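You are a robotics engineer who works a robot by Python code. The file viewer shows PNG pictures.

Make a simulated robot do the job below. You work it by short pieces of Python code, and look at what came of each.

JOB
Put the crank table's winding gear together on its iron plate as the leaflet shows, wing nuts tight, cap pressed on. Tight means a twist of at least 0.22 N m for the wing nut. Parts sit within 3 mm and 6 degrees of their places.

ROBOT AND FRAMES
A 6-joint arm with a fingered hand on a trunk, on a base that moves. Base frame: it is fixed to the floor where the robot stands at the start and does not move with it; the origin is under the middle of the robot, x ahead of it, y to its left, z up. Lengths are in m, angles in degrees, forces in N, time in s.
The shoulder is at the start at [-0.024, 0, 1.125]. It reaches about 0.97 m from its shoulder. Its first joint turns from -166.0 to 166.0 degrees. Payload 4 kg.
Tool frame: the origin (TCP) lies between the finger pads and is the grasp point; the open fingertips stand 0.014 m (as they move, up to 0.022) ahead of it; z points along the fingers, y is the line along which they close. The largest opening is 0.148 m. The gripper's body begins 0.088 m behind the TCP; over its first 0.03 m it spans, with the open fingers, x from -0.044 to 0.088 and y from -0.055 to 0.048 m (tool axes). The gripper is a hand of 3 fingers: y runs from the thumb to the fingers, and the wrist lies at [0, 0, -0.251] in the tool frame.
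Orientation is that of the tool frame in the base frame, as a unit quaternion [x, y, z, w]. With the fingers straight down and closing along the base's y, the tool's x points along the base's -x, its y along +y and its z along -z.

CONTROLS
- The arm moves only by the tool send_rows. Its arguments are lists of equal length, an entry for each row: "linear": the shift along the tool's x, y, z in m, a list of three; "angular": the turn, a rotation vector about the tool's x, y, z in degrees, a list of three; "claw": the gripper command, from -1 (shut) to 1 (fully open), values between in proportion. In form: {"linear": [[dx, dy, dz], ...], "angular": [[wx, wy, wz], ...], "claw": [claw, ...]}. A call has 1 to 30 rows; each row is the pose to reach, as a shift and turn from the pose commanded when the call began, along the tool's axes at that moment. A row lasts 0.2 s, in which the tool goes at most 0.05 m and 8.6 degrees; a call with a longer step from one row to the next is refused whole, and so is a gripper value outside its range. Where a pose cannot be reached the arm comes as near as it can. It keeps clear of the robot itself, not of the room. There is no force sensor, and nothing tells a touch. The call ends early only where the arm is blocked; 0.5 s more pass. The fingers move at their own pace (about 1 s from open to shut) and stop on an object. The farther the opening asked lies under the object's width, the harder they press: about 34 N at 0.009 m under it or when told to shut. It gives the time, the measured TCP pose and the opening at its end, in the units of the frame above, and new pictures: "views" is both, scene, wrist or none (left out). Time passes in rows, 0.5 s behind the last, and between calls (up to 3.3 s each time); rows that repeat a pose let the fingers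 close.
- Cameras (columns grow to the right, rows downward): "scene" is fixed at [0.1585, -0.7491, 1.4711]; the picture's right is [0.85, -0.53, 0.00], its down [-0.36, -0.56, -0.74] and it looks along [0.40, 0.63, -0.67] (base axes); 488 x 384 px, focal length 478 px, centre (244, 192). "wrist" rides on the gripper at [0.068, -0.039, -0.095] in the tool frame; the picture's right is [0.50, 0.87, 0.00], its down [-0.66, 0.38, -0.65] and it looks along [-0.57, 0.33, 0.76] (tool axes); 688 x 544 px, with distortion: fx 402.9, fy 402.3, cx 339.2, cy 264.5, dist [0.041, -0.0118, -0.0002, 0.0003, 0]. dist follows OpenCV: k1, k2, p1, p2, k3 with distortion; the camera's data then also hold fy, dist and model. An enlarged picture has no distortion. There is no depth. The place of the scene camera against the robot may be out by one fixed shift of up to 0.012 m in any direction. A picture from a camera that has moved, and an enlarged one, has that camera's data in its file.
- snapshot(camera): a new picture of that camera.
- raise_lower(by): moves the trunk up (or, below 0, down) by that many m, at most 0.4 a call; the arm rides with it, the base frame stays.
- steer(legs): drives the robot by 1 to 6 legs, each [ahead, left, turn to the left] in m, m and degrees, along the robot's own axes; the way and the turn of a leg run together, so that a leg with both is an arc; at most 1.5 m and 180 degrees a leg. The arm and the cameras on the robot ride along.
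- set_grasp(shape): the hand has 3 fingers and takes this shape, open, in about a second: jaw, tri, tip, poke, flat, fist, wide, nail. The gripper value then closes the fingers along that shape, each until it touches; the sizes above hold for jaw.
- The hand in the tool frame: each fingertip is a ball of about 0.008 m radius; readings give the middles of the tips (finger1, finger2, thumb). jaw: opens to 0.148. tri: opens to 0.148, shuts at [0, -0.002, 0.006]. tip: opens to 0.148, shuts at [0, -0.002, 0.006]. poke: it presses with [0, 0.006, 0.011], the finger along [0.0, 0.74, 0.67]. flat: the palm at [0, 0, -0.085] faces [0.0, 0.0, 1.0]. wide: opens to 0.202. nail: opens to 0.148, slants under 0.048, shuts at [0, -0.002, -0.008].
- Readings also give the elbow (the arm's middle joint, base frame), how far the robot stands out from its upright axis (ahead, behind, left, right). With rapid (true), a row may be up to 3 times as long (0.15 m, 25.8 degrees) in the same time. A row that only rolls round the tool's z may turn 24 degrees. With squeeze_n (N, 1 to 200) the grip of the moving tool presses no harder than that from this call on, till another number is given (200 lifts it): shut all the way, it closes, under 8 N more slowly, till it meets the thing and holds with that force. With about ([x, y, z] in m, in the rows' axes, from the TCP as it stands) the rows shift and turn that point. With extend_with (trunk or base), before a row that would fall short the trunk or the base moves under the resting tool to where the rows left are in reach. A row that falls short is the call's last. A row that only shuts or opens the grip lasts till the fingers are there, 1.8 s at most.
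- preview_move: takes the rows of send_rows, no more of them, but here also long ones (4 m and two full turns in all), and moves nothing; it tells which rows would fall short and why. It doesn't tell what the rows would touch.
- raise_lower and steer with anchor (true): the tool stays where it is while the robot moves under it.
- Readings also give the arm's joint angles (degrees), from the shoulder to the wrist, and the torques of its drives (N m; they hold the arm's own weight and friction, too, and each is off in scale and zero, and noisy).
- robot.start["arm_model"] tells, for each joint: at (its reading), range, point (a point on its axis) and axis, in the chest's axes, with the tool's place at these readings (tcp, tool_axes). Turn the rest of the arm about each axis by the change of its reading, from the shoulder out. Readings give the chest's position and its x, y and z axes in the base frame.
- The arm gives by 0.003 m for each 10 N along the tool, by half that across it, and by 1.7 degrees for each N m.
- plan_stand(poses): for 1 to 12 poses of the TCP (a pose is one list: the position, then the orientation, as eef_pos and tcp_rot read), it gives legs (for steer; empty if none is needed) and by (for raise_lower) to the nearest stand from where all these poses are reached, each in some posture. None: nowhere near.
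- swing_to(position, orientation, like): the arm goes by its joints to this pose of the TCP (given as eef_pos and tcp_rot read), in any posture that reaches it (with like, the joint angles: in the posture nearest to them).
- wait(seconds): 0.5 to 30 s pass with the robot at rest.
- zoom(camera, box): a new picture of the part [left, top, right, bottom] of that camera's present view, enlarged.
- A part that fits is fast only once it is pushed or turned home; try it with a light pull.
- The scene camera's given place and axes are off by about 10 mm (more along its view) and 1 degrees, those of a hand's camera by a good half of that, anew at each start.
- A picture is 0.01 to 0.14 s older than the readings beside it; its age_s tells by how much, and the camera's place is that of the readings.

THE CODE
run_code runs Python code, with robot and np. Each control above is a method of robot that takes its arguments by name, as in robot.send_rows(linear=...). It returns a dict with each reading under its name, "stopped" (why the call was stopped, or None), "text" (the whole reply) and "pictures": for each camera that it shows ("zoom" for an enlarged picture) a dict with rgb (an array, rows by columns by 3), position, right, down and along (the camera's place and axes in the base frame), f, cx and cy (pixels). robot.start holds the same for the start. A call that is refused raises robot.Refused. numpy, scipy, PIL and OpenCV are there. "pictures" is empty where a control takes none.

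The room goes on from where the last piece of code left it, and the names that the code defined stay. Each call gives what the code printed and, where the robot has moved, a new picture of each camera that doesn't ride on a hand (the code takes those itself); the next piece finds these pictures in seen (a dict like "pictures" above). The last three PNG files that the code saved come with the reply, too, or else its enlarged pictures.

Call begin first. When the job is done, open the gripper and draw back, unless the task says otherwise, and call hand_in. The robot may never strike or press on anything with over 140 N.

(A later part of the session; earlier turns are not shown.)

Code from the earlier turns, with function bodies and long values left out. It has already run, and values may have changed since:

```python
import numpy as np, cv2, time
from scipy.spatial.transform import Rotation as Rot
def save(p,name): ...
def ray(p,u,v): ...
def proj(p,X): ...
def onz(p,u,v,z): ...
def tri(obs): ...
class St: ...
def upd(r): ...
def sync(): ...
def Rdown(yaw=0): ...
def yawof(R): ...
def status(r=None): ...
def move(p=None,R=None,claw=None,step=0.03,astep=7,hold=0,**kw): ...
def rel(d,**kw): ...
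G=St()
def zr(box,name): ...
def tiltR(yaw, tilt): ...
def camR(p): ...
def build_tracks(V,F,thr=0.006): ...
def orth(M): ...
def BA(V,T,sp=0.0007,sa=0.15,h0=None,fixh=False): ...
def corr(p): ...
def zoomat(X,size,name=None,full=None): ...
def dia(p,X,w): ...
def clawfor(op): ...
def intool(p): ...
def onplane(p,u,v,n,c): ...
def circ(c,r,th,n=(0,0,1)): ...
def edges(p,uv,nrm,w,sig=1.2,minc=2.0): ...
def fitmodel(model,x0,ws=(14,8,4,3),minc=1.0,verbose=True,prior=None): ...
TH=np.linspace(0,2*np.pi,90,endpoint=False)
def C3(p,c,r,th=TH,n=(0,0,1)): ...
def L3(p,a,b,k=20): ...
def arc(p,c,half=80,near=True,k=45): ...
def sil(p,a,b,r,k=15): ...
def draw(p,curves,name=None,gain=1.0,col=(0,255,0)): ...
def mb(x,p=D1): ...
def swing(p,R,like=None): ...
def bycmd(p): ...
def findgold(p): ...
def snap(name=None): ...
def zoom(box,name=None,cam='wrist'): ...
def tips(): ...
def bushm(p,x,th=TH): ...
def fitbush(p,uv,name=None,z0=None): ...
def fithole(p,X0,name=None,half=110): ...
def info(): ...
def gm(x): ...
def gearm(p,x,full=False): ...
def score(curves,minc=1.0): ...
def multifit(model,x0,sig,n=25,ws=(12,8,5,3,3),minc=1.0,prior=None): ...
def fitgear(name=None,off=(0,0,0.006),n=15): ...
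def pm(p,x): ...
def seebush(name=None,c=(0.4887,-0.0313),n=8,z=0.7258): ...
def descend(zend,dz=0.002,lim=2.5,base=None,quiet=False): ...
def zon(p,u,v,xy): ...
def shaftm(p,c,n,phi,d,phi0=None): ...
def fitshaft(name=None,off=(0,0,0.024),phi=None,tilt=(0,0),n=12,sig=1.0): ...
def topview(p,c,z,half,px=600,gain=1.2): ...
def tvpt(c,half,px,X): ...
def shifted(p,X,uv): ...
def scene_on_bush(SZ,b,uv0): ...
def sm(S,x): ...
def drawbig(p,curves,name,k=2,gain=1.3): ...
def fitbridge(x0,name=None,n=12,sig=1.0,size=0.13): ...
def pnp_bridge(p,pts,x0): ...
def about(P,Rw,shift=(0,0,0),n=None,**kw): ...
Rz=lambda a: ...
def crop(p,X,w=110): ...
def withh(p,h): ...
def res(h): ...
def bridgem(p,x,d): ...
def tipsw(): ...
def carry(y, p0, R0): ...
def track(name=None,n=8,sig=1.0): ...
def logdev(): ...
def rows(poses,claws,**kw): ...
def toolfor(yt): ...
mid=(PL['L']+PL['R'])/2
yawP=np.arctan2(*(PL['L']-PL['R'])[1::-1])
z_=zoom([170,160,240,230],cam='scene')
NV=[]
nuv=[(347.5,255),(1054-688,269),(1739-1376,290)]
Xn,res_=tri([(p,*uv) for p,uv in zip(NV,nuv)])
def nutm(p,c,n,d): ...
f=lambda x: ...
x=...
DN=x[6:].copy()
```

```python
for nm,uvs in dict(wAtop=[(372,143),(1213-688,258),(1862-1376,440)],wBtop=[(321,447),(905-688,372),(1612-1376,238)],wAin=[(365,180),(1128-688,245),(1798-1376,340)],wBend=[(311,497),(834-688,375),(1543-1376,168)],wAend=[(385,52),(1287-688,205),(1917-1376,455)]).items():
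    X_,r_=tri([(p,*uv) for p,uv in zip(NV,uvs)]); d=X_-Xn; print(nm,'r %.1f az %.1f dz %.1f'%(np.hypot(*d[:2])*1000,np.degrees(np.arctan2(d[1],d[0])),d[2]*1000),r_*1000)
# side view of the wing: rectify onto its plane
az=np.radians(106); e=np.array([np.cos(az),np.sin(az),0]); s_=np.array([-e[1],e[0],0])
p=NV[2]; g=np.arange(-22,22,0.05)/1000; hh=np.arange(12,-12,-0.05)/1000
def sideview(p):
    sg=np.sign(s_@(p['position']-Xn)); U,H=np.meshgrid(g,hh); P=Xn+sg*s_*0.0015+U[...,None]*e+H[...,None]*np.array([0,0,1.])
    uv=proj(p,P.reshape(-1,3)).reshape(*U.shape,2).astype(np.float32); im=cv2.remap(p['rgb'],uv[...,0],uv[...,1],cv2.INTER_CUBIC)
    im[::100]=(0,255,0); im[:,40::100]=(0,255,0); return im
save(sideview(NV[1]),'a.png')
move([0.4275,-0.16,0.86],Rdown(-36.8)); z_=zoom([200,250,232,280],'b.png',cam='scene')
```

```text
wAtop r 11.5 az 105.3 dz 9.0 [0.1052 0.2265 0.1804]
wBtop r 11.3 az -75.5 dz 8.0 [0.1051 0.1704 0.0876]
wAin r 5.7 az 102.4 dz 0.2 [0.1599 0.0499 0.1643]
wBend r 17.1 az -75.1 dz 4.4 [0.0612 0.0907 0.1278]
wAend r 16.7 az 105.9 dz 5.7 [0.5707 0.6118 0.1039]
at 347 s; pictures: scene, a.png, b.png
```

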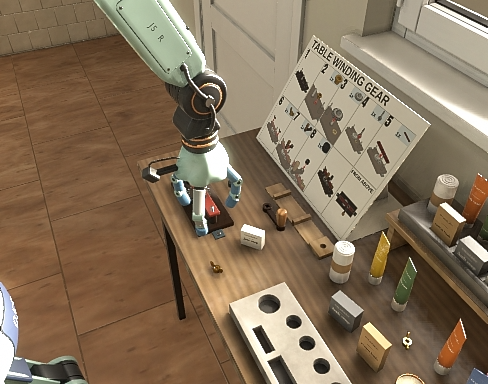

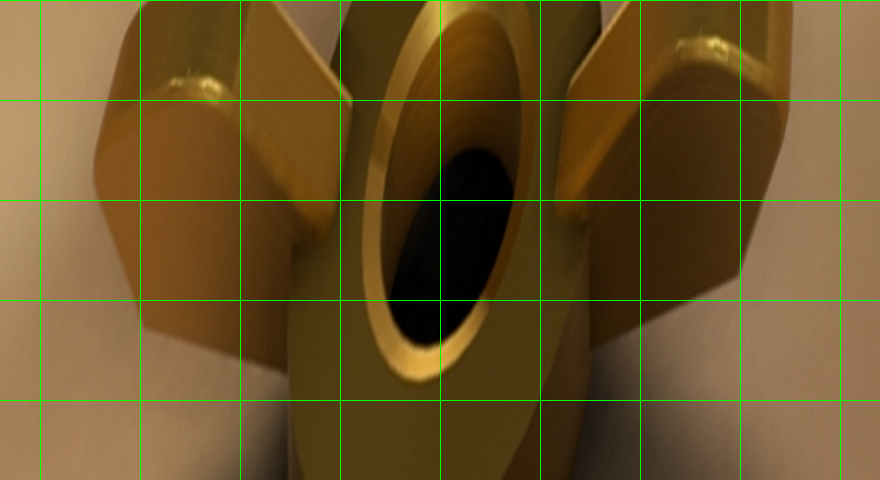

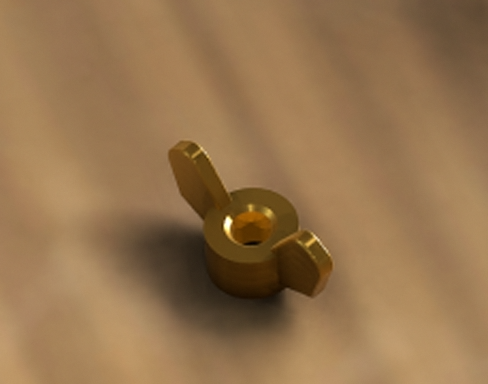

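```python
WP=np.array([(7.5,-6),(15,-3),(17.2,4.5),(12.5,9),(5.7,0)])/1000
def nutfull(p,x):
    R=Rot.from_euler('ZYX',x[3:6]).as_matrix(); c=np.array(x[:3]); e,s,n=R.T
    out=nutm(p,c,n,DN); sg=np.sign(s@(p['position']-c))
    for w in (1,-1):
        for side in (1,-1):
            out.append(L3(p,c+w*e*0.0065+n*0.001+side*s*0.0015,c+w*e*0.0112+n*0.0072+side*s*0.0015,8))
    return out
def fitnut(x0,name=None,n=15,sig=1.0,size=0.05):
    p=zoomat(np.array(x0[:3]),size); f=lambda y:nutfull(p,y)
    y=multifit(f,x0,np.array([7e-4,7e-4,5e-4,0.03,0.03,0.03])*sig,n=n,ws=(14,8,5,3,3),minc=0.7); print('nut',y[:3]*1000,'ypr',np.degrees(y[3:]),'rel',(y[:3]-G.cp)*1000)
    if name: draw(p,f(y),name,gain=1.3)
    return y,p
move([0.4271,-0.1894,0.78],Rdown(-75.2),claw=clawfor(0.034),hold=2)
move([0.4271,-0.1894,0.735],step=0.01,hold=1); info()
descend(0.7258,0.003,1.5)
yn,p=fitnut([*Xn,np.radians(104.8),0,0],'a.png',n=5)
move(claw=-1,squeeze_n=5,hold=8); tipsw(); info()
yn,p=fitnut(yn,'b.png',n=20,sig=1.5)
```

```text
cmd z 0.7350 dev [-0.4 -0.9 -0.6] dyaw -0.10 tq [1.04, -22.62, 0.02, -1.97, 0.09, -0.08, -0.16] tip r [25.2 23.8 25.3] z [6.1 6.1 6.7]
cmd z 0.7320 dev [-0.7 -2.1 -0.4] dyaw -0.10 tq [0.95, -23.15, -0.16, -1.6, 0.07, -0.04, -0.08] tip r [25.2 23.8 25.3] z [6.1 6.1 6.7]
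cmd z 0.7290 dev [-0.4 -1.6 -0.7] dyaw -0.10 tq [1.02, -23.16, 0.13, -2.04, 0.11, -0.02, -0.11] tip r [25.2 23.8 25.3] z [6.1 6.1 6.7]
cmd z 0.7260 dev [ 1.1 -0.7 -0.7] dyaw -0.10 tq [1.1, -23.0, 0.08, -2.04, 0.11, -0.05, -0.14] tip r [25.2 23.8 25.3] z [6.1 6.1 6.7]
cmd z 0.7258 dev [ 1.  -0.7 -0.4] dyaw -0.10 tq [1.11, -22.67, 0.0, -1.86, 0.08, 0.03, -0.14] tip r [25.2 23.8 25.3] z [6.1 6.1 6.7]
  score 275 of 347
nut [ 427.0641 -189.1596  718.7007] ypr [104.0002  -0.1645   0.2538] rel [-0.0359  0.2404 -7.0993]
open 0.0106 [[11.3, 6.6, 5.2], [-11.0, 7.0, 6.1], [0.2, -12.5, 5.8]] gap 19.3 z [720.6 719.7 720. ]
cmd z 0.7258 dev [ 0.9 -0.7 -0.4] dyaw -0.10 tq [1.25, -22.79, -0.11, -1.78, 0.11, 0.01, -0.12] tip r [13.1 13.  12.5] z [5.2 6.1 5.8]
  score 222 of 347
nut [ 426.5815 -189.1468  719.4313] ypr [103.7539  -0.2622  -5.0153] rel [-0.5185  0.2532 -6.3687]
at 355 s; pictures: scene, a.png, b.png
```

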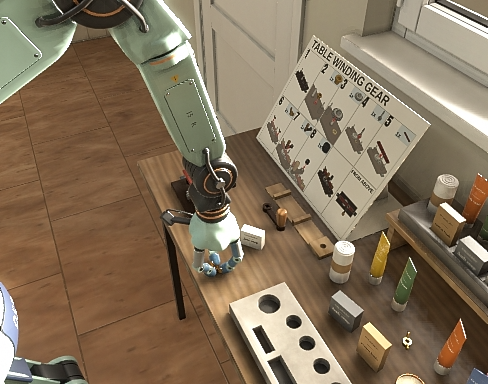

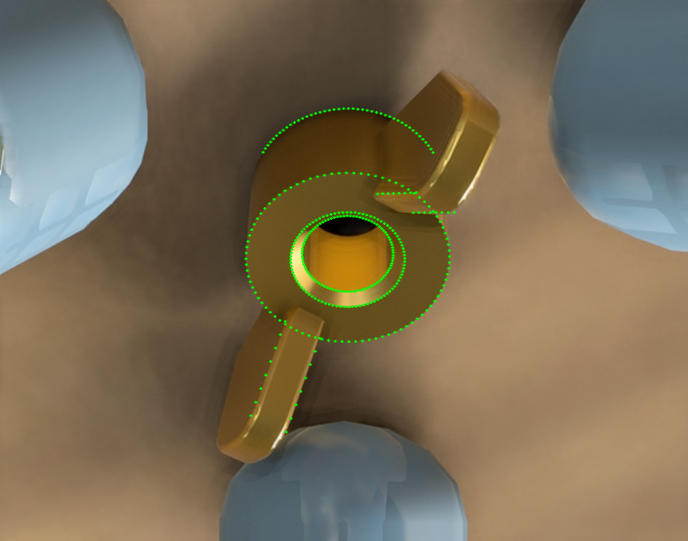

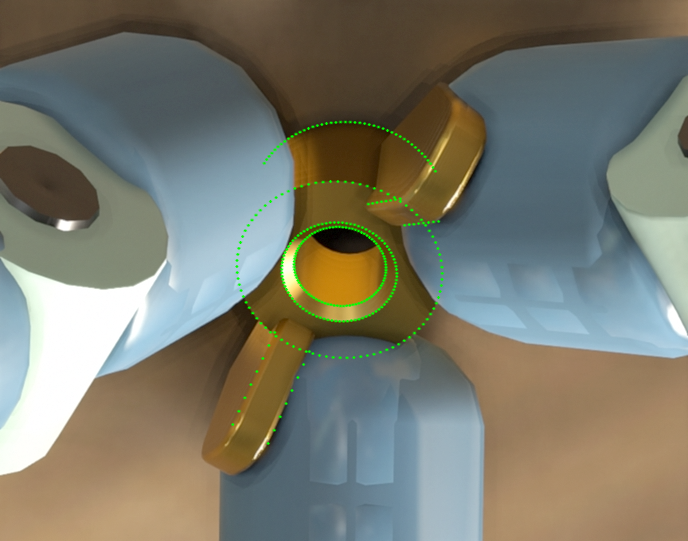

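```python
def trackn(name=None,n=12,sig=1.0):
    y,p=fitnut(carry(*G.hold),name,n=n,sig=sig); G.hold=(y,G.cp.copy(),G.cR)
    print('   in tool',G.cR.inv().apply(y[:3]-G.cp)*1000,(G.cR.inv()*Rot.from_euler('ZYX',y[3:])).as_euler('ZYX',degrees=True)); return y
G.hold=(yn,G.cp.copy(),G.cR)
rel([0,0,0.005],step=0.002,hold=1); tipsw(); yn=trackn('a.png',n=20,sig=1.5)
upd(robot.wait(seconds=4)); tipsw(); yn=trackn('b.png')
```

```text
open 0.0105 [[11.8, 6.5, 4.9], [-11.3, 6.4, 5.1], [0.3, -14.6, 6.3]] gap 21.1 z [725.9 725.7 724.5]
  score 253 of 347
nut [ 425.7106 -189.6036  723.8796] ypr [103.3107   0.702  -13.8812] rel [-1.3894 -0.2036 -6.9204]
   in tool [ 0.1581 -1.3954  6.9204] [  1.4893  -0.702  166.1188]
open 0.01 [[9.3, 4.7, 4.7], [-10.6, 3.8, 4.3], [0.7, -8.8, 3.8]] gap 13.1 z [726.1 726.5 727. ]
  score 87 of 347
nut [ 423.2938 -187.2838  729.6161] ypr [105.2121 -14.3889 -17.089 ] rel [-3.8062  2.1162 -1.1839]
   in tool [ 3.0183 -3.1393  1.1839] [ -0.4121  14.3889 162.911 ]
at 360 s; pictures: scene, a.png, b.png
```

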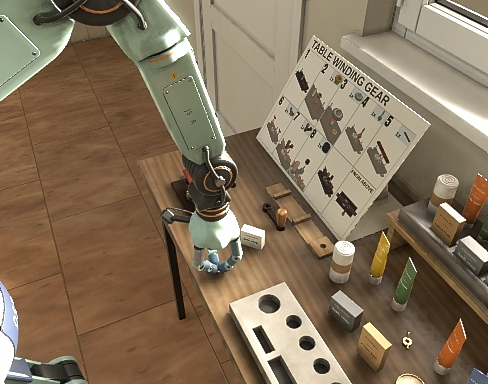

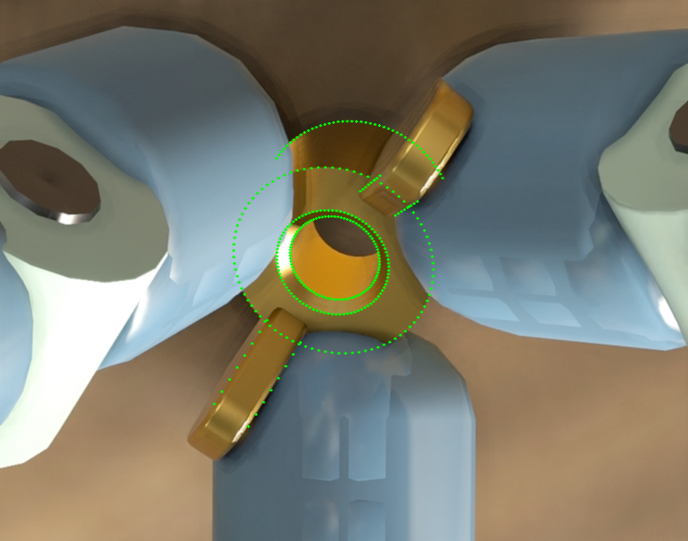

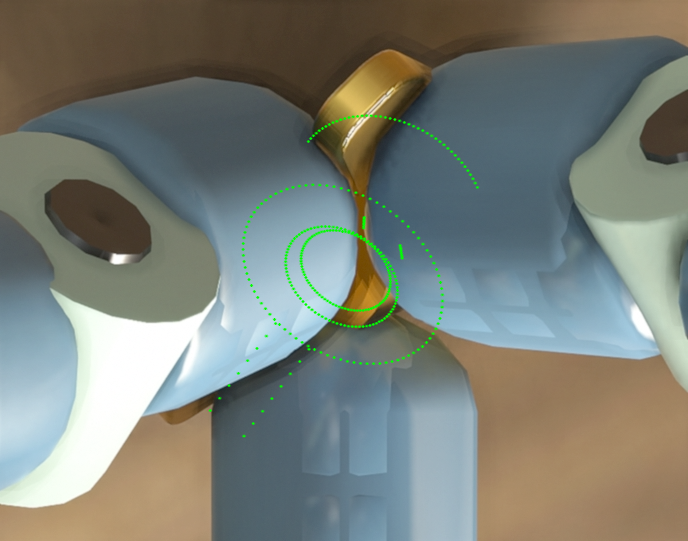

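```python
z_=zoom([195,245,240,282],cam='scene'); save(cv2.resize(z_['rgb'],None,fx=2,fy=2,interpolation=cv2.INTER_CUBIC),'a.png'); snap('b.png'); info()
```

```text
cmd z 0.7308 dev [ 0.2 -1.  -0.6] dyaw -0.10 tq [1.44, -22.17, 0.01, -2.25, 0.12, -0.02, -0.17] tip r [10.4 11.3  8.8] z [4.7 4.3 3.8]
at 360 s; pictures: a.png, b.png
```

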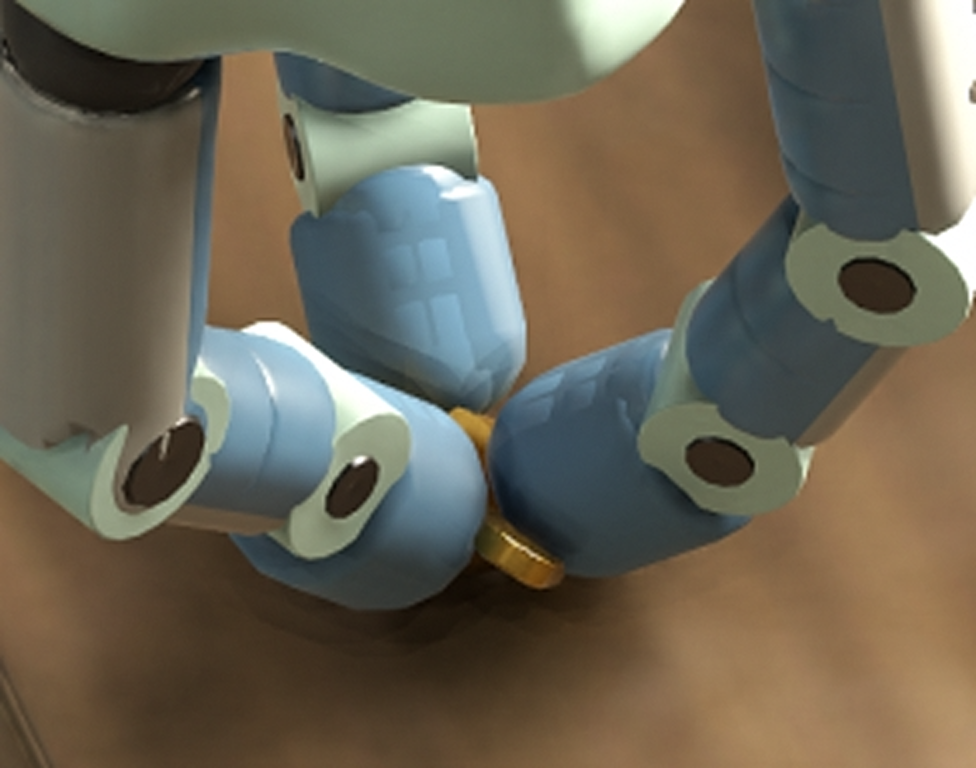

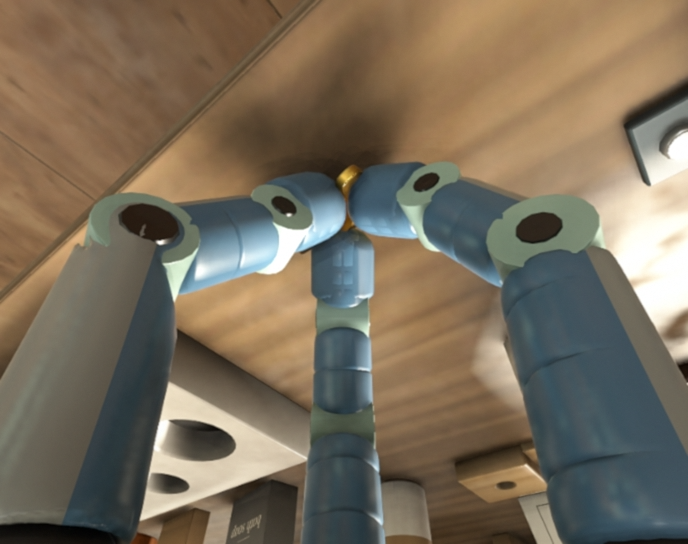

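```python
dy=G.cR.apply([0,1,0])
rows([(G.cp+dy*0.002,G.cR),(G.cp+dy*0.004,G.cR),(G.cp+dy*0.005,G.cR),(G.cp+dy*0.005,G.cR),(G.cp+dy*0.005,G.cR)],[-1,clawfor(0.04),clawfor(0.04),clawfor(0.04),clawfor(0.04)]); tipsw()
p=zoomat([0.427,-0.189,0.718],0.07,'a.png')
```

```text
open 0.0404 [[24.0, 13.5, 6.5], [-25.1, 14.1, 6.0], [0.5, -27.7, 6.6]] gap 41.5 z [724.3 724.8 724.2]
at 361 s; pictures: scene, a.png
```

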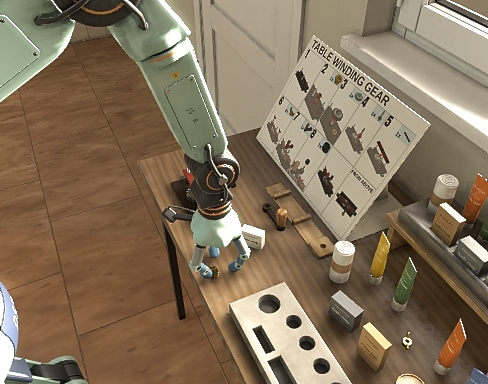

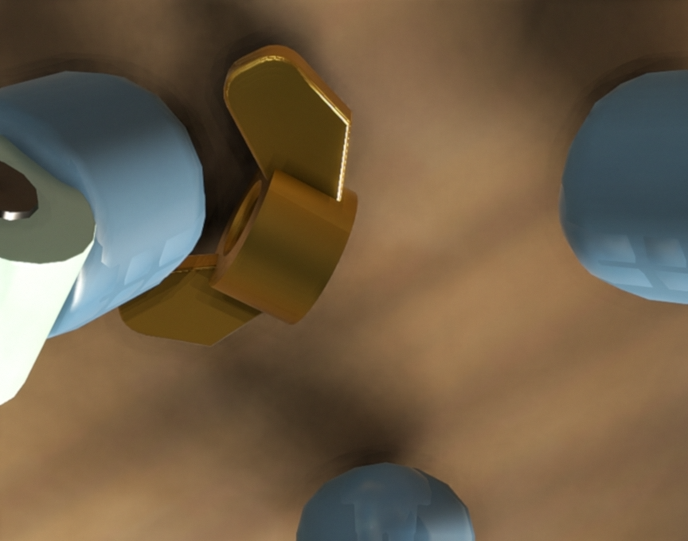

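```python
move(claw=clawfor(0.06),hold=2); move([0.425,-0.19,0.775],step=0.01,claw=clawfor(0.09),hold=2)
LV=[]
for yw in (-75,-10,50):
    move([0.423,-0.191,0.785],Rdown(yw),hold=3); LV.append(zoomat([0.421,-0.192,0.718],0.06))
save(np.hstack([p['rgb'] for p in LV]),'a.png'); save(LV[1],'b.png'); save(LV[2],'c.png')
```

```text
at 370 s; pictures: scene, b.png, c.png
```

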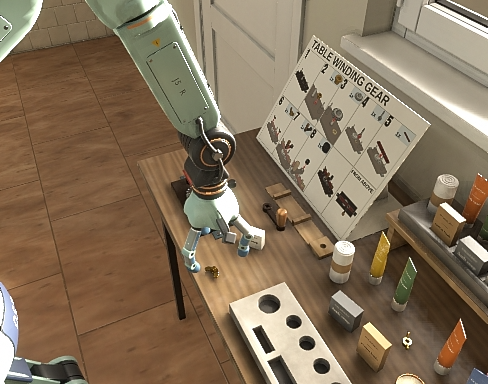

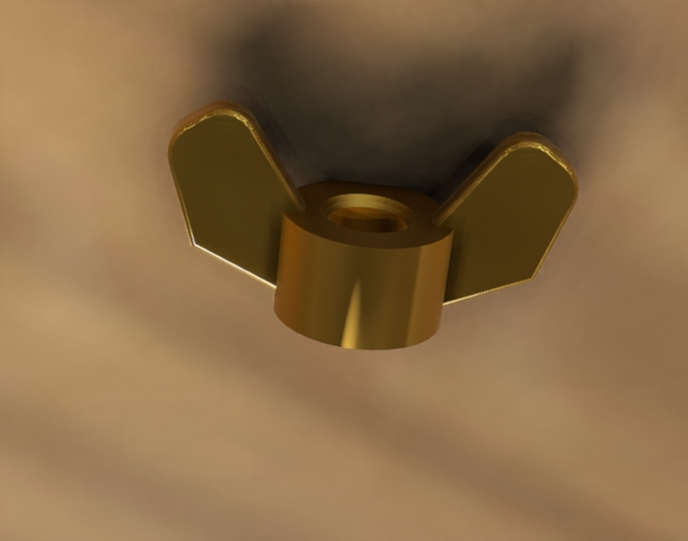

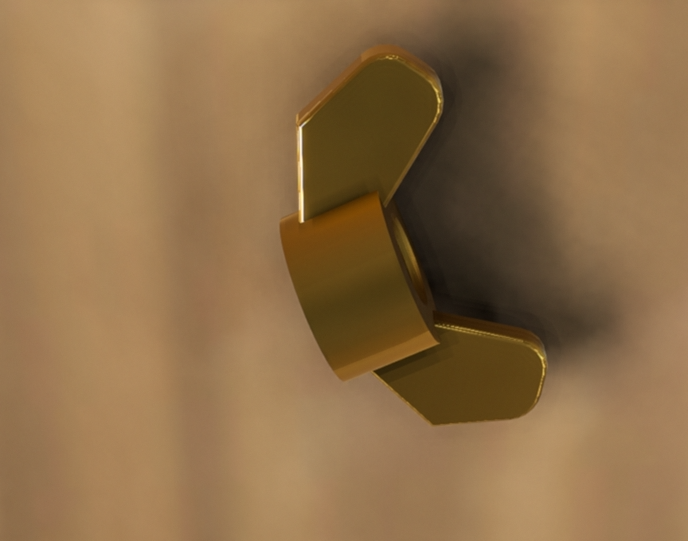

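```python
c1,r1=tri([(LV[1],193,245),(LV[2],301,125)]); c2,r2=tri([(LV[1],534,280),(LV[2],431,425)]); print(c1,r1,c2,r2,np.linalg.norm(c1-c2))
ct=onz(LV[1],367,213,0.718); print(ct)
e=(c2-c1)/np.linalg.norm(c2-c1); n=np.cross(e,[0,0,1]); n/=np.linalg.norm(n); n*=np.sign(n@(ct-(c1+c2)/2)); print('axis base->top az',np.degrees(np.arctan2(n[1],n[0])))
def lym(p,x):
    c=np.array(x[:3]); n=np.array([np.cos(x[3])*np.cos(x[4]),np.sin(x[3])*np.cos(x[4]),np.sin(x[4])])
    u=np.cross([0,0,1],n); u/=np.linalg.norm(u); v=np.cross(n,u); th=np.radians(np.linspace(20,160,30))
    cc=lambda c,r,t:c+r*(np.outer(np.cos(t),u)+np.outer(np.sin(t),v))
    return [(p,cc(c,0.00745,th),cc(c,0.00745,th+.01)),(p,cc(c-n*0.009,0.00745,th),cc(c-n*0.009,0.00745,th+.01))]
f=lambda x:lym(LV[1],x)+lym(LV[2],x)+lym(LV[0],x)
x=multifit(f,[*ct,np.arctan2(n[1],n[0]),0],[5e-4,5e-4,5e-4,0.03,0.03],n=15); print(x[:3]*1000,np.degrees(x[3:])); xl=x
save(np.hstack([draw(p,f(x),gain=1.3) for p in LV[:2]]),'a.png')
```

```text
[ 0.4227 -0.2052  0.7196] [0.0002 0.0002] [ 0.4157 -0.1764  0.7189] [0.0002 0.0002] 0.029631060465112647
[ 0.4157 -0.1919  0.718 ]
axis base->top az -166.3553464745187
  score 106 of 180
[ 415.4934 -191.9062  718.0294] [-167.0041    1.0298]
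at 370 s; pictures: a.png
```

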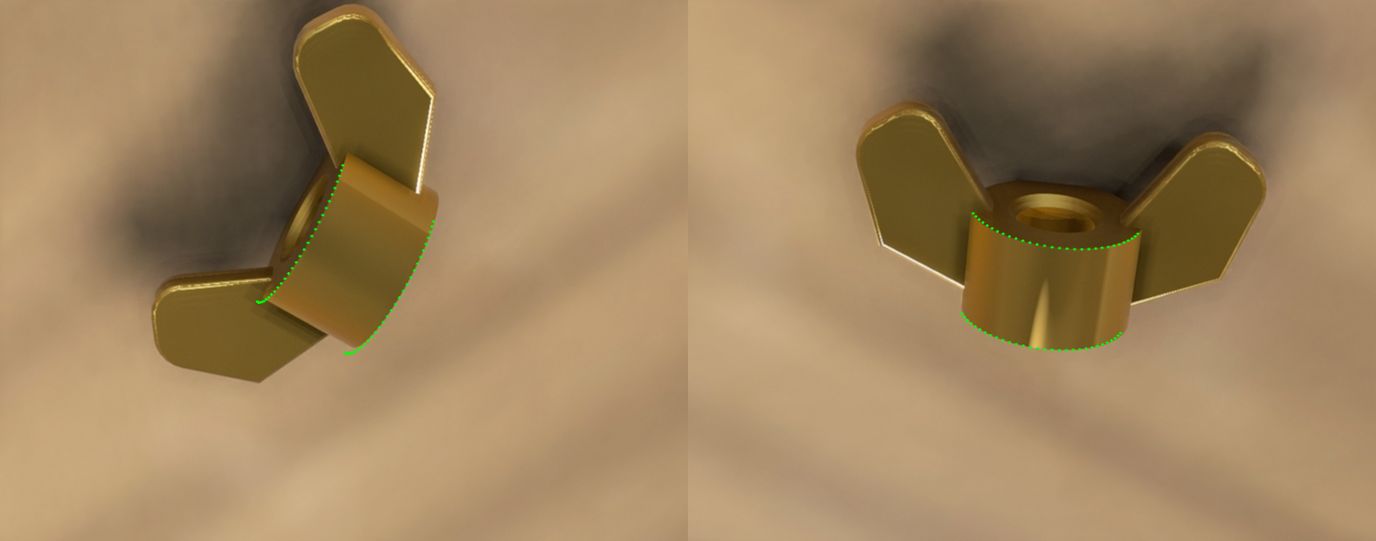

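```python
d=np.array([np.cos(np.radians(13)),np.sin(np.radians(13)),0])
move([0.385,-0.198,0.775],Rdown(-17),claw=clawfor(0.06),hold=3); w=tipsw(); offs=w[1]-G.cp; print(offs)
offs=np.array([0.038*d[0],0.038*d[1],-0.006])
ball=xl[:3]+d*0.0062; tcp=ball-offs; 
move([tcp[0],tcp[1],0.745],step=0.008,hold=2); info()
ims=[]
def look(): ims.append(cv2.resize(zoomat([0.422,-0.190,0.72],0.06)['rgb'],None,fx=0.66,fy=0.66,interpolation=cv2.INTER_AREA))
look()
move([tcp[0],tcp[1],0.7415],hold=1); info(); look()
move([tcp[0],tcp[1],0.7395],hold=1); info(); look()
for k in range(3):
    rel(d*0.002,step=0.001); info(); look()
save(np.vstack([np.hstack(ims[:3]),np.hstack(ims[3:6])]),'a.png')
z_=zoom([195,245,240,282],'b.png',cam='scene')
```

```text
open 0.0579 [[32.8, 18.8, 6.3], [-33.0, 19.1, 6.1], [-0.3, -37.8, 5.8]] gap 56.8 z [768.7 768.9 769.2]
[ 0.0371  0.0086 -0.0061]
cmd z 0.7450 dev [-0.3 -1.4  0.2] dyaw -0.14 tq [1.47, -20.94, -0.09, -1.98, 0.1, -0.07, -0.13] tip r [37.8 38.1 37.8] z [6.3 6.1 5.8]
cmd z 0.7415 dev [-0.9 -0.4 -0.2] dyaw -0.14 tq [1.25, -20.83, -0.05, -1.41, 0.16, -0.06, -0.17] tip r [37.8 38.1 37.8] z [6.3 6.1 5.8]
cmd z 0.7395 dev [0.5 0.1 0.3] dyaw -0.14 tq [1.53, -21.31, 0.03, -0.89, 0.15, -0.01, -0.15] tip r [37.8 38.1 37.8] z [6.3 6.1 5.8]
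cmd z 0.7395 dev [-0.7 -0.2  0.2] dyaw -0.14 tq [1.08, -20.61, 0.19, -0.99, 0.14, -0.08, -0.16] tip r [37.8 37.3 37.8] z [6.3 6.8 5.8]
cmd z 0.7395 dev [-0.6 -0.6 -1.5] dyaw -0.14 tq [1.23, -21.43, -0.08, -1.88, 0.05, 0.05, -0.12] tip r [37.8 38.3 37.8] z [6.3 6.1 5.8]
cmd z 0.7395 dev [ 0.2 -2.1  0.5] dyaw -0.14 tq [1.32, -21.15, 0.06, -1.62, 0.13, 0.09, -0.14] tip r [37.8 38.3 37.8] z [6.3 6.1 5.8]
at 377 s; pictures: scene, a.png, b.png
```

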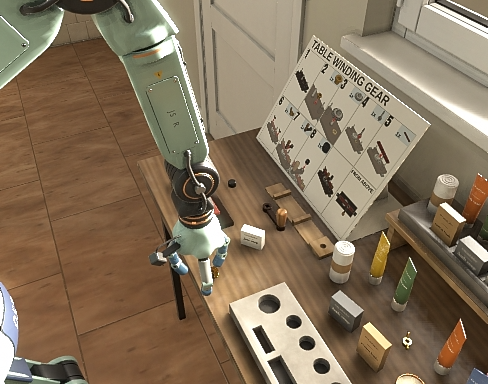

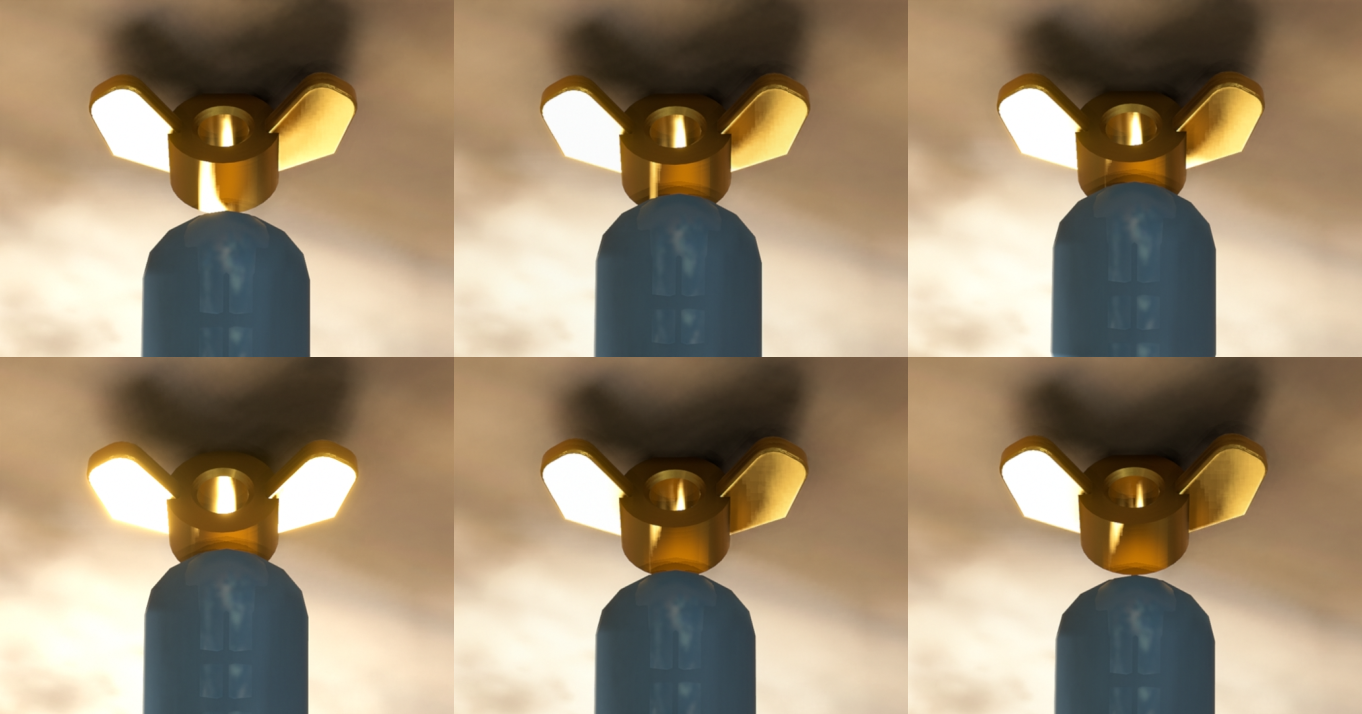

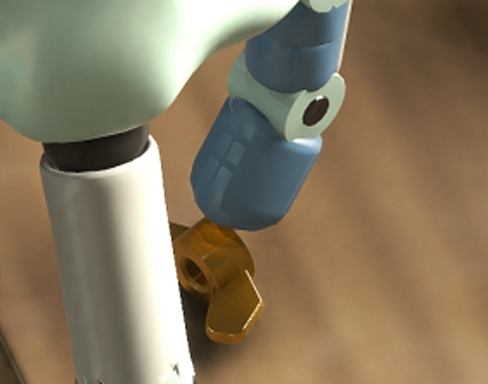

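```python
rel([0,0,0.006],step=0.003)
ball=xl[:3]+d*0.0042; tcp=ball-offs
move([tcp[0],tcp[1],0.745],step=0.004,hold=1); ims=[]; look()
move([tcp[0],tcp[1],0.7380],step=0.002,hold=1); info(); look()
for k in range(4):
    rel(d*0.002,step=0.001); info(); look()
save(np.vstack([np.hstack(ims[:3]),np.hstack(ims[3:6])]),'a.png')
z_=zoom([195,245,240,282],'b.png',cam='scene')
```

```text
cmd z 0.7380 dev [ 1.4  0.4 -1.3] dyaw -0.13 tq [1.32, -20.12, 0.04, -0.73, 0.13, 0.05, -0.17] tip r [37.8 37.5 37.8] z [6.3 5.  5.8]
cmd z 0.7380 dev [-0.3 -0.1  0.1] dyaw -0.13 tq [1.07, -20.36, -0.06, -1.63, 0.02, -0.07, -0.09] tip r [37.8 36.5 37.8] z [6.3 6.3 5.8]
cmd z 0.7380 dev [-0.7 -1.6  1.8] dyaw -0.02 tq [1.18, -20.39, 0.02, -1.35, 0.13, -0.25, -0.18] tip r [37.8 36.5 37.8] z [6.3 6.3 5.8]
cmd z 0.7380 dev [2.6 0.6 0.4] dyaw -0.02 tq [1.27, -19.42, -0.12, -1.08, -0.05, 0.36, -0.1] tip r [37.8 42.6 37.8] z [6.3 5.8 5.8]
cmd z 0.7380 dev [-1.5 -0.7  0.1] dyaw -0.13 tq [1.59, -20.74, -0.03, -1.62, -0.01, 0.05, -0.08] tip r [37.8 34.1 37.8] z [6.3 5.1 5.8]
at 384 s; pictures: scene, a.png, b.png
```

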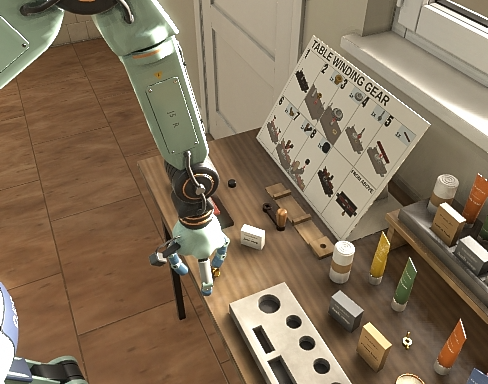

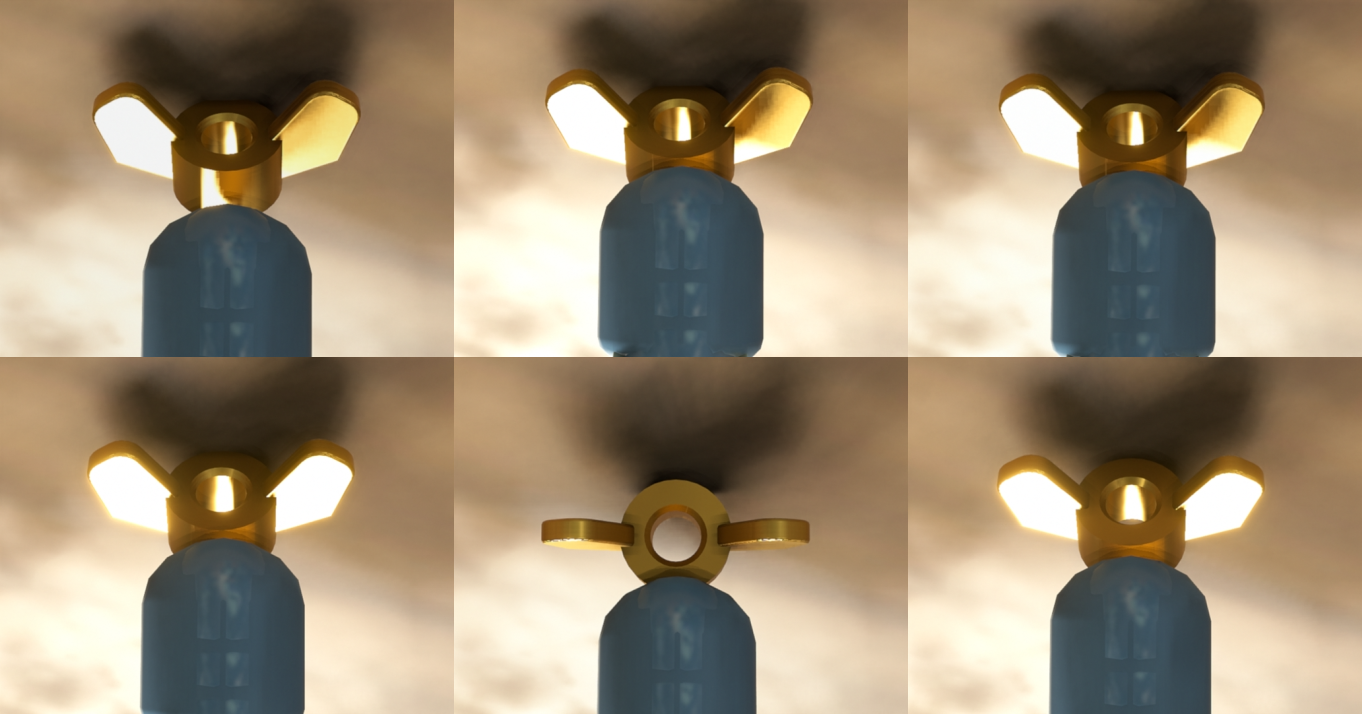

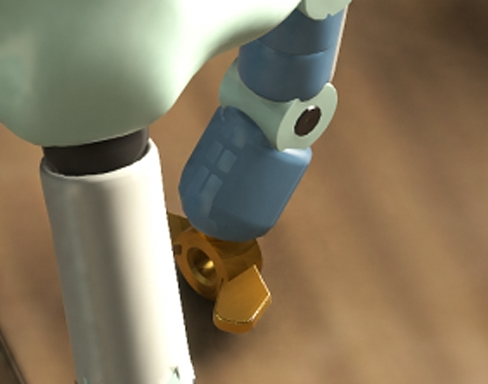

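```python
ims=[]
for k in range(3):
    rel(d*0.004,step=0.002); info(); look()
save(np.hstack(ims),'a.png')
z_=zoom([195,245,240,282],'b.png',cam='scene')
```

```text
cmd z 0.7380 dev [-0.9 -1.1 -0.5] dyaw -0.13 tq [1.49, -21.98, 0.05, -1.85, 0.04, 0.11, -0.14] tip r [37.8 40.  37.8] z [6.3 6.9 5.8]
cmd z 0.7380 dev [ 0.5 -0.8 -1.6] dyaw -0.13 tq [1.0, -21.29, 0.09, -1.84, 0.0, 0.09, -0.07] tip r [37.8 39.5 37.8] z [6.3 5.8 5.8]
cmd z 0.7380 dev [-0.1 -0.9 -1.4] dyaw -0.13 tq [1.04, -21.47, 0.05, -1.99, 0.06, 0.01, -0.1] tip r [37.8 39.5 37.8] z [6.3 5.8 5.8]
at 386 s; pictures: scene, a.png, b.png
```

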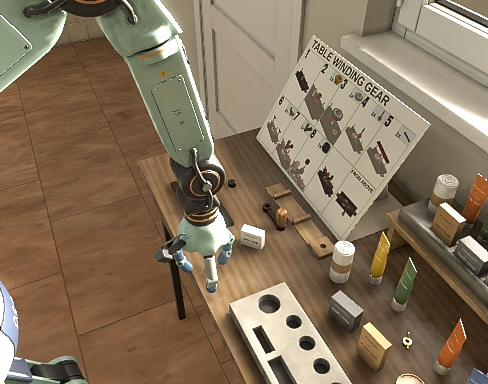

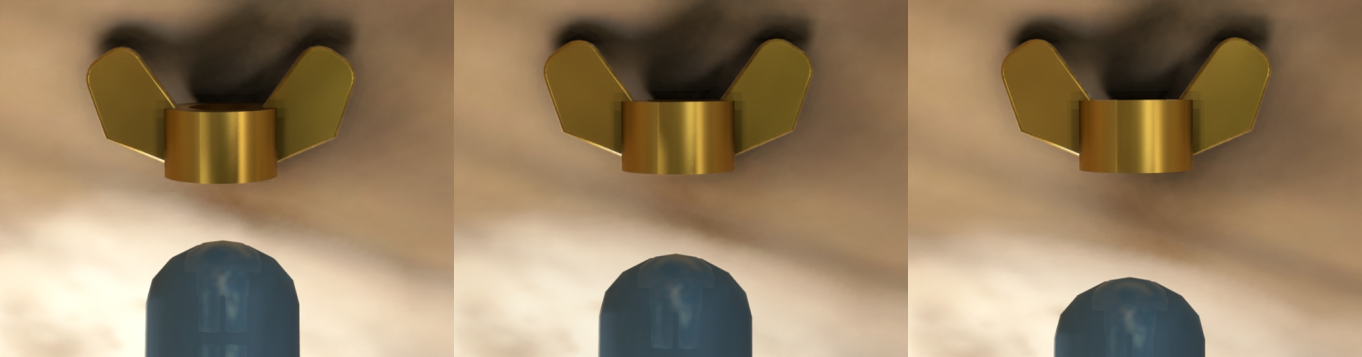

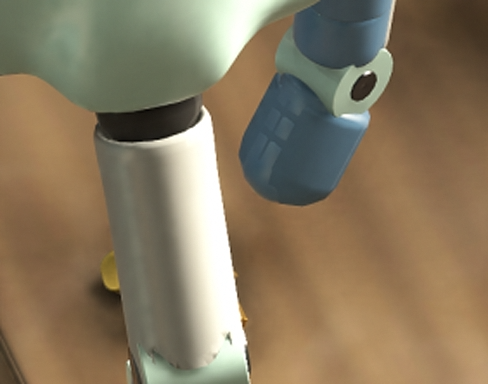

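```python
rel([0,0,0.02],step=0.01)
LV=[]
for yw in (-70,30):
    move([0.415,-0.192,0.78],Rdown(yw),hold=3); LV.append(zoomat([0.415,-0.192,0.718],0.06))
f=lambda x:lym(LV[1],x)+lym(LV[0],x)
x=multifit(f,[0.412,-0.1925,0.717,np.radians(193),np.radians(-33)],[1.5e-3,1e-3,5e-4,0.04,0.05],n=40); print(x[:3]*1000,np.degrees(x[3:])); xl=x
save(np.hstack([draw(p,f(x),gain=1.3) for p in LV[:2]]),'a.png')
```

```text
score 68 of 120
[ 411.8637 -193.0316  714.9695] [194.1852 -33.5061]
at 393 s; pictures: scene, a.png
```

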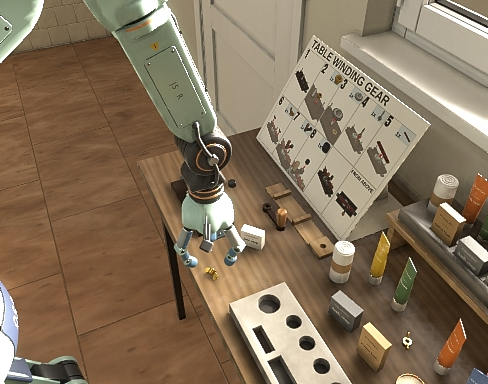

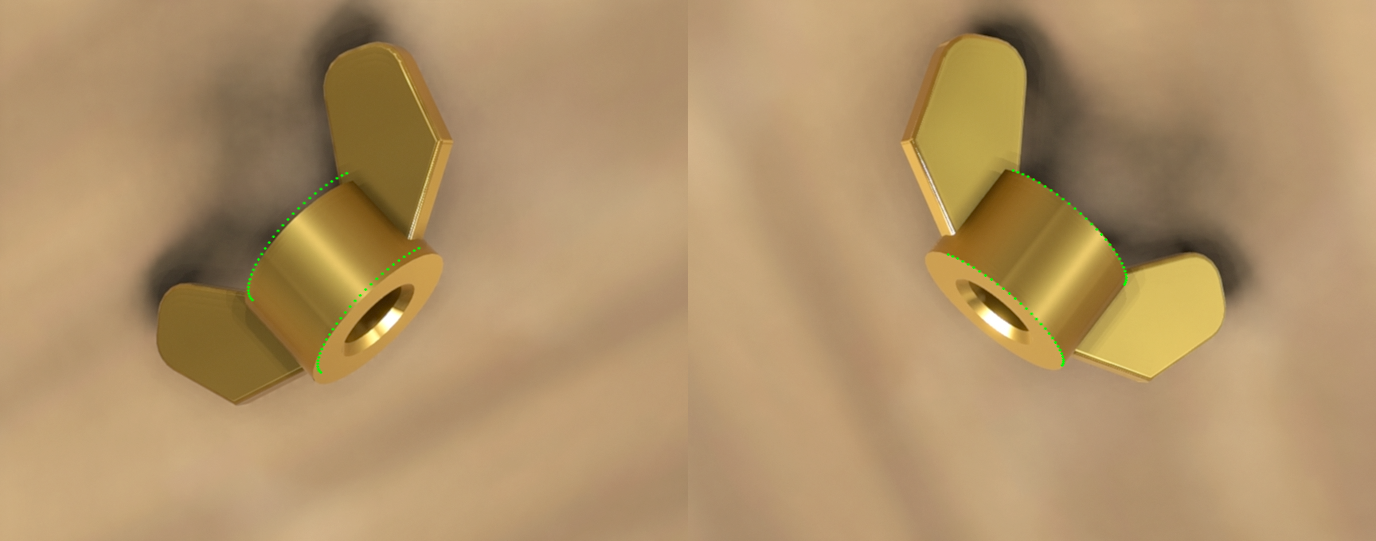

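```python
bc,r_=tri([(LV[0],379,319),(LV[1],995-688,309)]); print(bc,r_)
d=np.array([np.cos(np.radians(14.2)),np.sin(np.radians(14.2)),0]); t=np.radians(33.5)
corner=bc+d*(-0.0075*np.sin(t))+np.array([0,0,0.0075*np.cos(t)]); print(corner)
ZT=0.7105
def stroke(corner,d,path,pre=0.0017):
    offs=d*0.038+np.array([0,0,-0.006]); ps=np.array(path,float)/1000
    P=lambda x,h:np.array([corner[0],corner[1],ZT])+d*x+np.array([0,0,h-pre])-offs
    az=np.degrees(np.arctan2(d[1],d[0]))
    move(P(ps[0,0],0.045),Rdown(az-30),claw=clawfor(0.06),hold=3); move(P(ps[0,0],ps[0,1]+0.005),step=0.006,hold=1); tipsw()
    xs=np.arange(ps[0,0],ps[-1,0]+1e-6,0.003); hs=np.interp(xs,ps[:,0],ps[:,1])
    poses=[P(xs[0],hs[0]+0.002),P(xs[0],hs[0]),P(xs[0],hs[0])]+[P(x,h) for x,h in zip(xs[1:],hs[1:])]+[P(xs[-1]+0.005,hs[-1]+0.002),P(xs[-1]+0.009,hs[-1]+0.008)]
    rows([(q,G.cR) for q in poses],[G.claw]*len(poses)); tipsw()
stroke(corner,d,[(-1.5,25.4),(4.5,25.0),(9.5,23.0),(14.5,22.8),(20,21.8),(25,20),(29,19)])
p=zoomat([0.425,-0.190,0.72],0.07,'a.png')
```

```text
[ 0.4191 -0.1916  0.721 ] [0.0003 0.0003]
[ 0.415  -0.1926  0.7272]
open 0.0585 [[32.8, 18.8, 6.3], [-34.4, 19.4, 5.8], [-0.3, -37.8, 5.8]] gap 56.9 z [738.9 739.4 739.4]
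open 0.0584 [[32.8, 18.8, 6.3], [-33.3, 19.6, 5.5], [-0.3, -37.8, 5.8]] gap 57.0 z [735.6 736.4 736.1]
at 399 s; pictures: scene, a.png
```

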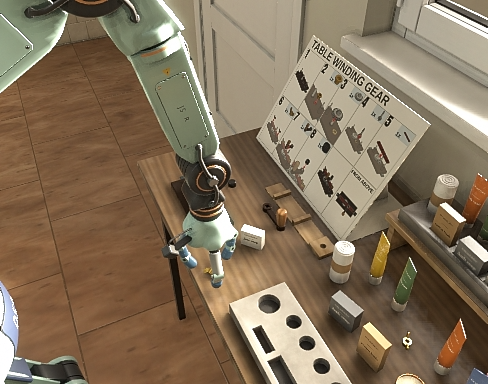

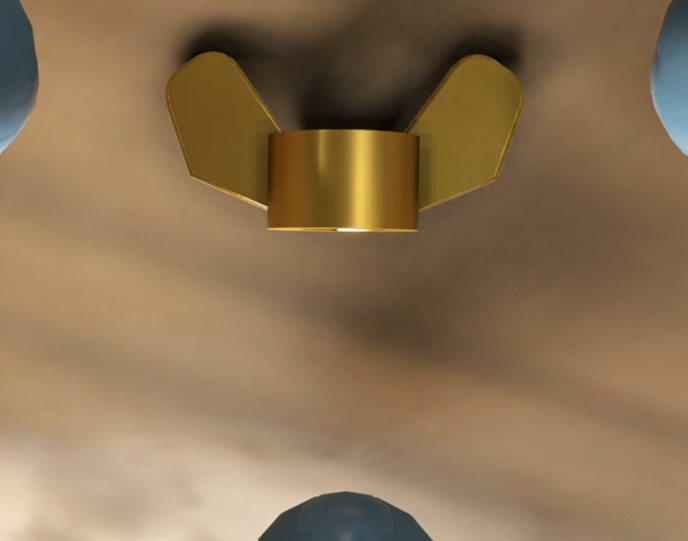

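```python
def locate_lying(x0,yws=(-70,30)):
    rel([0,0,0.015],step=0.01); LV=[]
    for yw in yws:
        move([x0[0],x0[1],0.78],Rdown(yw),hold=3); LV.append(zoomat([x0[0],x0[1],0.718],0.06))
    save(np.hstack([p['rgb'] for p in LV]),'b.png'); return LV
pc=onz(p,343,230,0.7272); print('corner now',pc)
stroke(pc,d,[(-7,24.3),(-2,24.3),(3,23.6),(8,23.0),(14.5,22.8),(20,22.5),(26,22),(32,22)],pre=0.003)
p=zoomat([0.425,-0.190,0.72],0.07,'a.png')
```

```text
corner now [ 0.4159 -0.1925  0.7272]
open 0.0584 [[32.8, 18.8, 6.3], [-33.3, 19.6, 5.5], [-0.3, -37.8, 5.8]] gap 57.0 z [736.5 737.3 737. ]
open 0.0586 [[32.8, 18.8, 6.3], [-32.6, 18.9, 6.2], [-0.3, -37.8, 5.8]] gap 56.6 z [737.2 737.3 737.7]
at 405 s; pictures: scene, a.png
```

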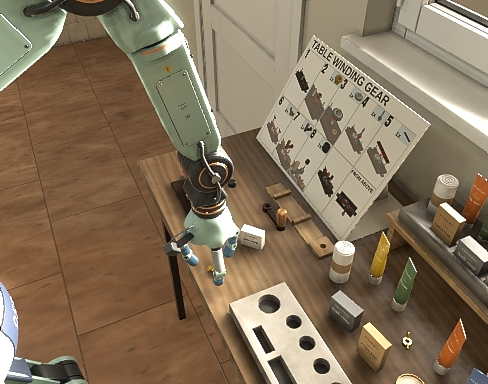

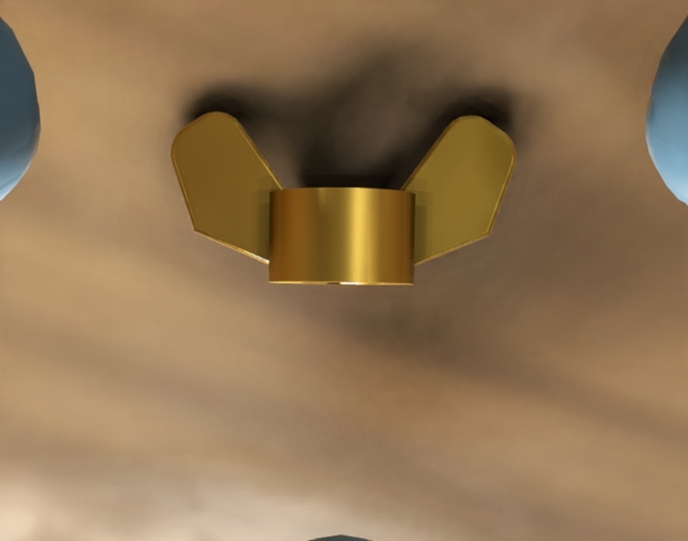

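```python
pc=onz(p,342,283,0.7272); print('corner now',pc)
offs=d*0.038+np.array([0,0,-0.006])
P=lambda x,h:np.array([pc[0],pc[1],ZT])+d*x/1000+np.array([0,0,h/1000])-offs
move(P(-5,40),step=0.012); move(P(-5,28),step=0.006,hold=1)
ims=[]
def look(): ims.append(cv2.resize(zoomat([0.424,-0.190,0.72],0.06)['rgb'],None,fx=0.66,fy=0.66,interpolation=cv2.INTER_AREA))
look()
for x_,h_ in [(-5,22),(-2,22),(1,21.8),(4,21.3),(7,21)]:
    move(P(x_,h_),step=0.003); info(); look()
save(np.vstack([np.hstack(ims[:3]),np.hstack(ims[3:6])]),'a.png')
z_=zoom([195,245,240,282],'b.png',cam='scene')
```

```text
corner now [ 0.4221 -0.1909  0.7272]
cmd z 0.7385 dev [ 1.5 -0.6 -0.2] dyaw 0.29 tq [1.32, -20.78, 0.0, -1.06, 0.12, -0.07, -0.14] tip r [37.8 37.1 37.8] z [6.3 5.3 5.8]
cmd z 0.7385 dev [-0.1 -2.1  1.1] dyaw 0.28 tq [1.29, -20.74, -0.13, -1.15, 0.17, -0.08, -0.17] tip r [37.8 37.1 37.8] z [6.3 5.3 5.8]
cmd z 0.7383 dev [ 0.1 -0.3  0.6] dyaw 0.29 tq [1.17, -19.97, 0.26, -1.14, 0.03, 0.13, -0.09] tip r [37.8 39.5 37.8] z [6.3 5.7 5.8]
cmd z 0.7378 dev [-0.3 -0.7  0.9] dyaw 0.17 tq [0.85, -18.66, 0.04, -0.86, 0.0, 0.16, -0.09] tip r [37.8 37.  37.8] z [6.3 6.  5.8]
cmd z 0.7375 dev [-0.3 -0.1  0.2] dyaw 0.17 tq [1.23, -20.39, 0.0, -1.88, 0.1, -0.24, -0.14] tip r [37.8 36.  37.8] z [6.3 5.3 5.8]
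at 411 s; pictures: scene, a.png, b.png
```

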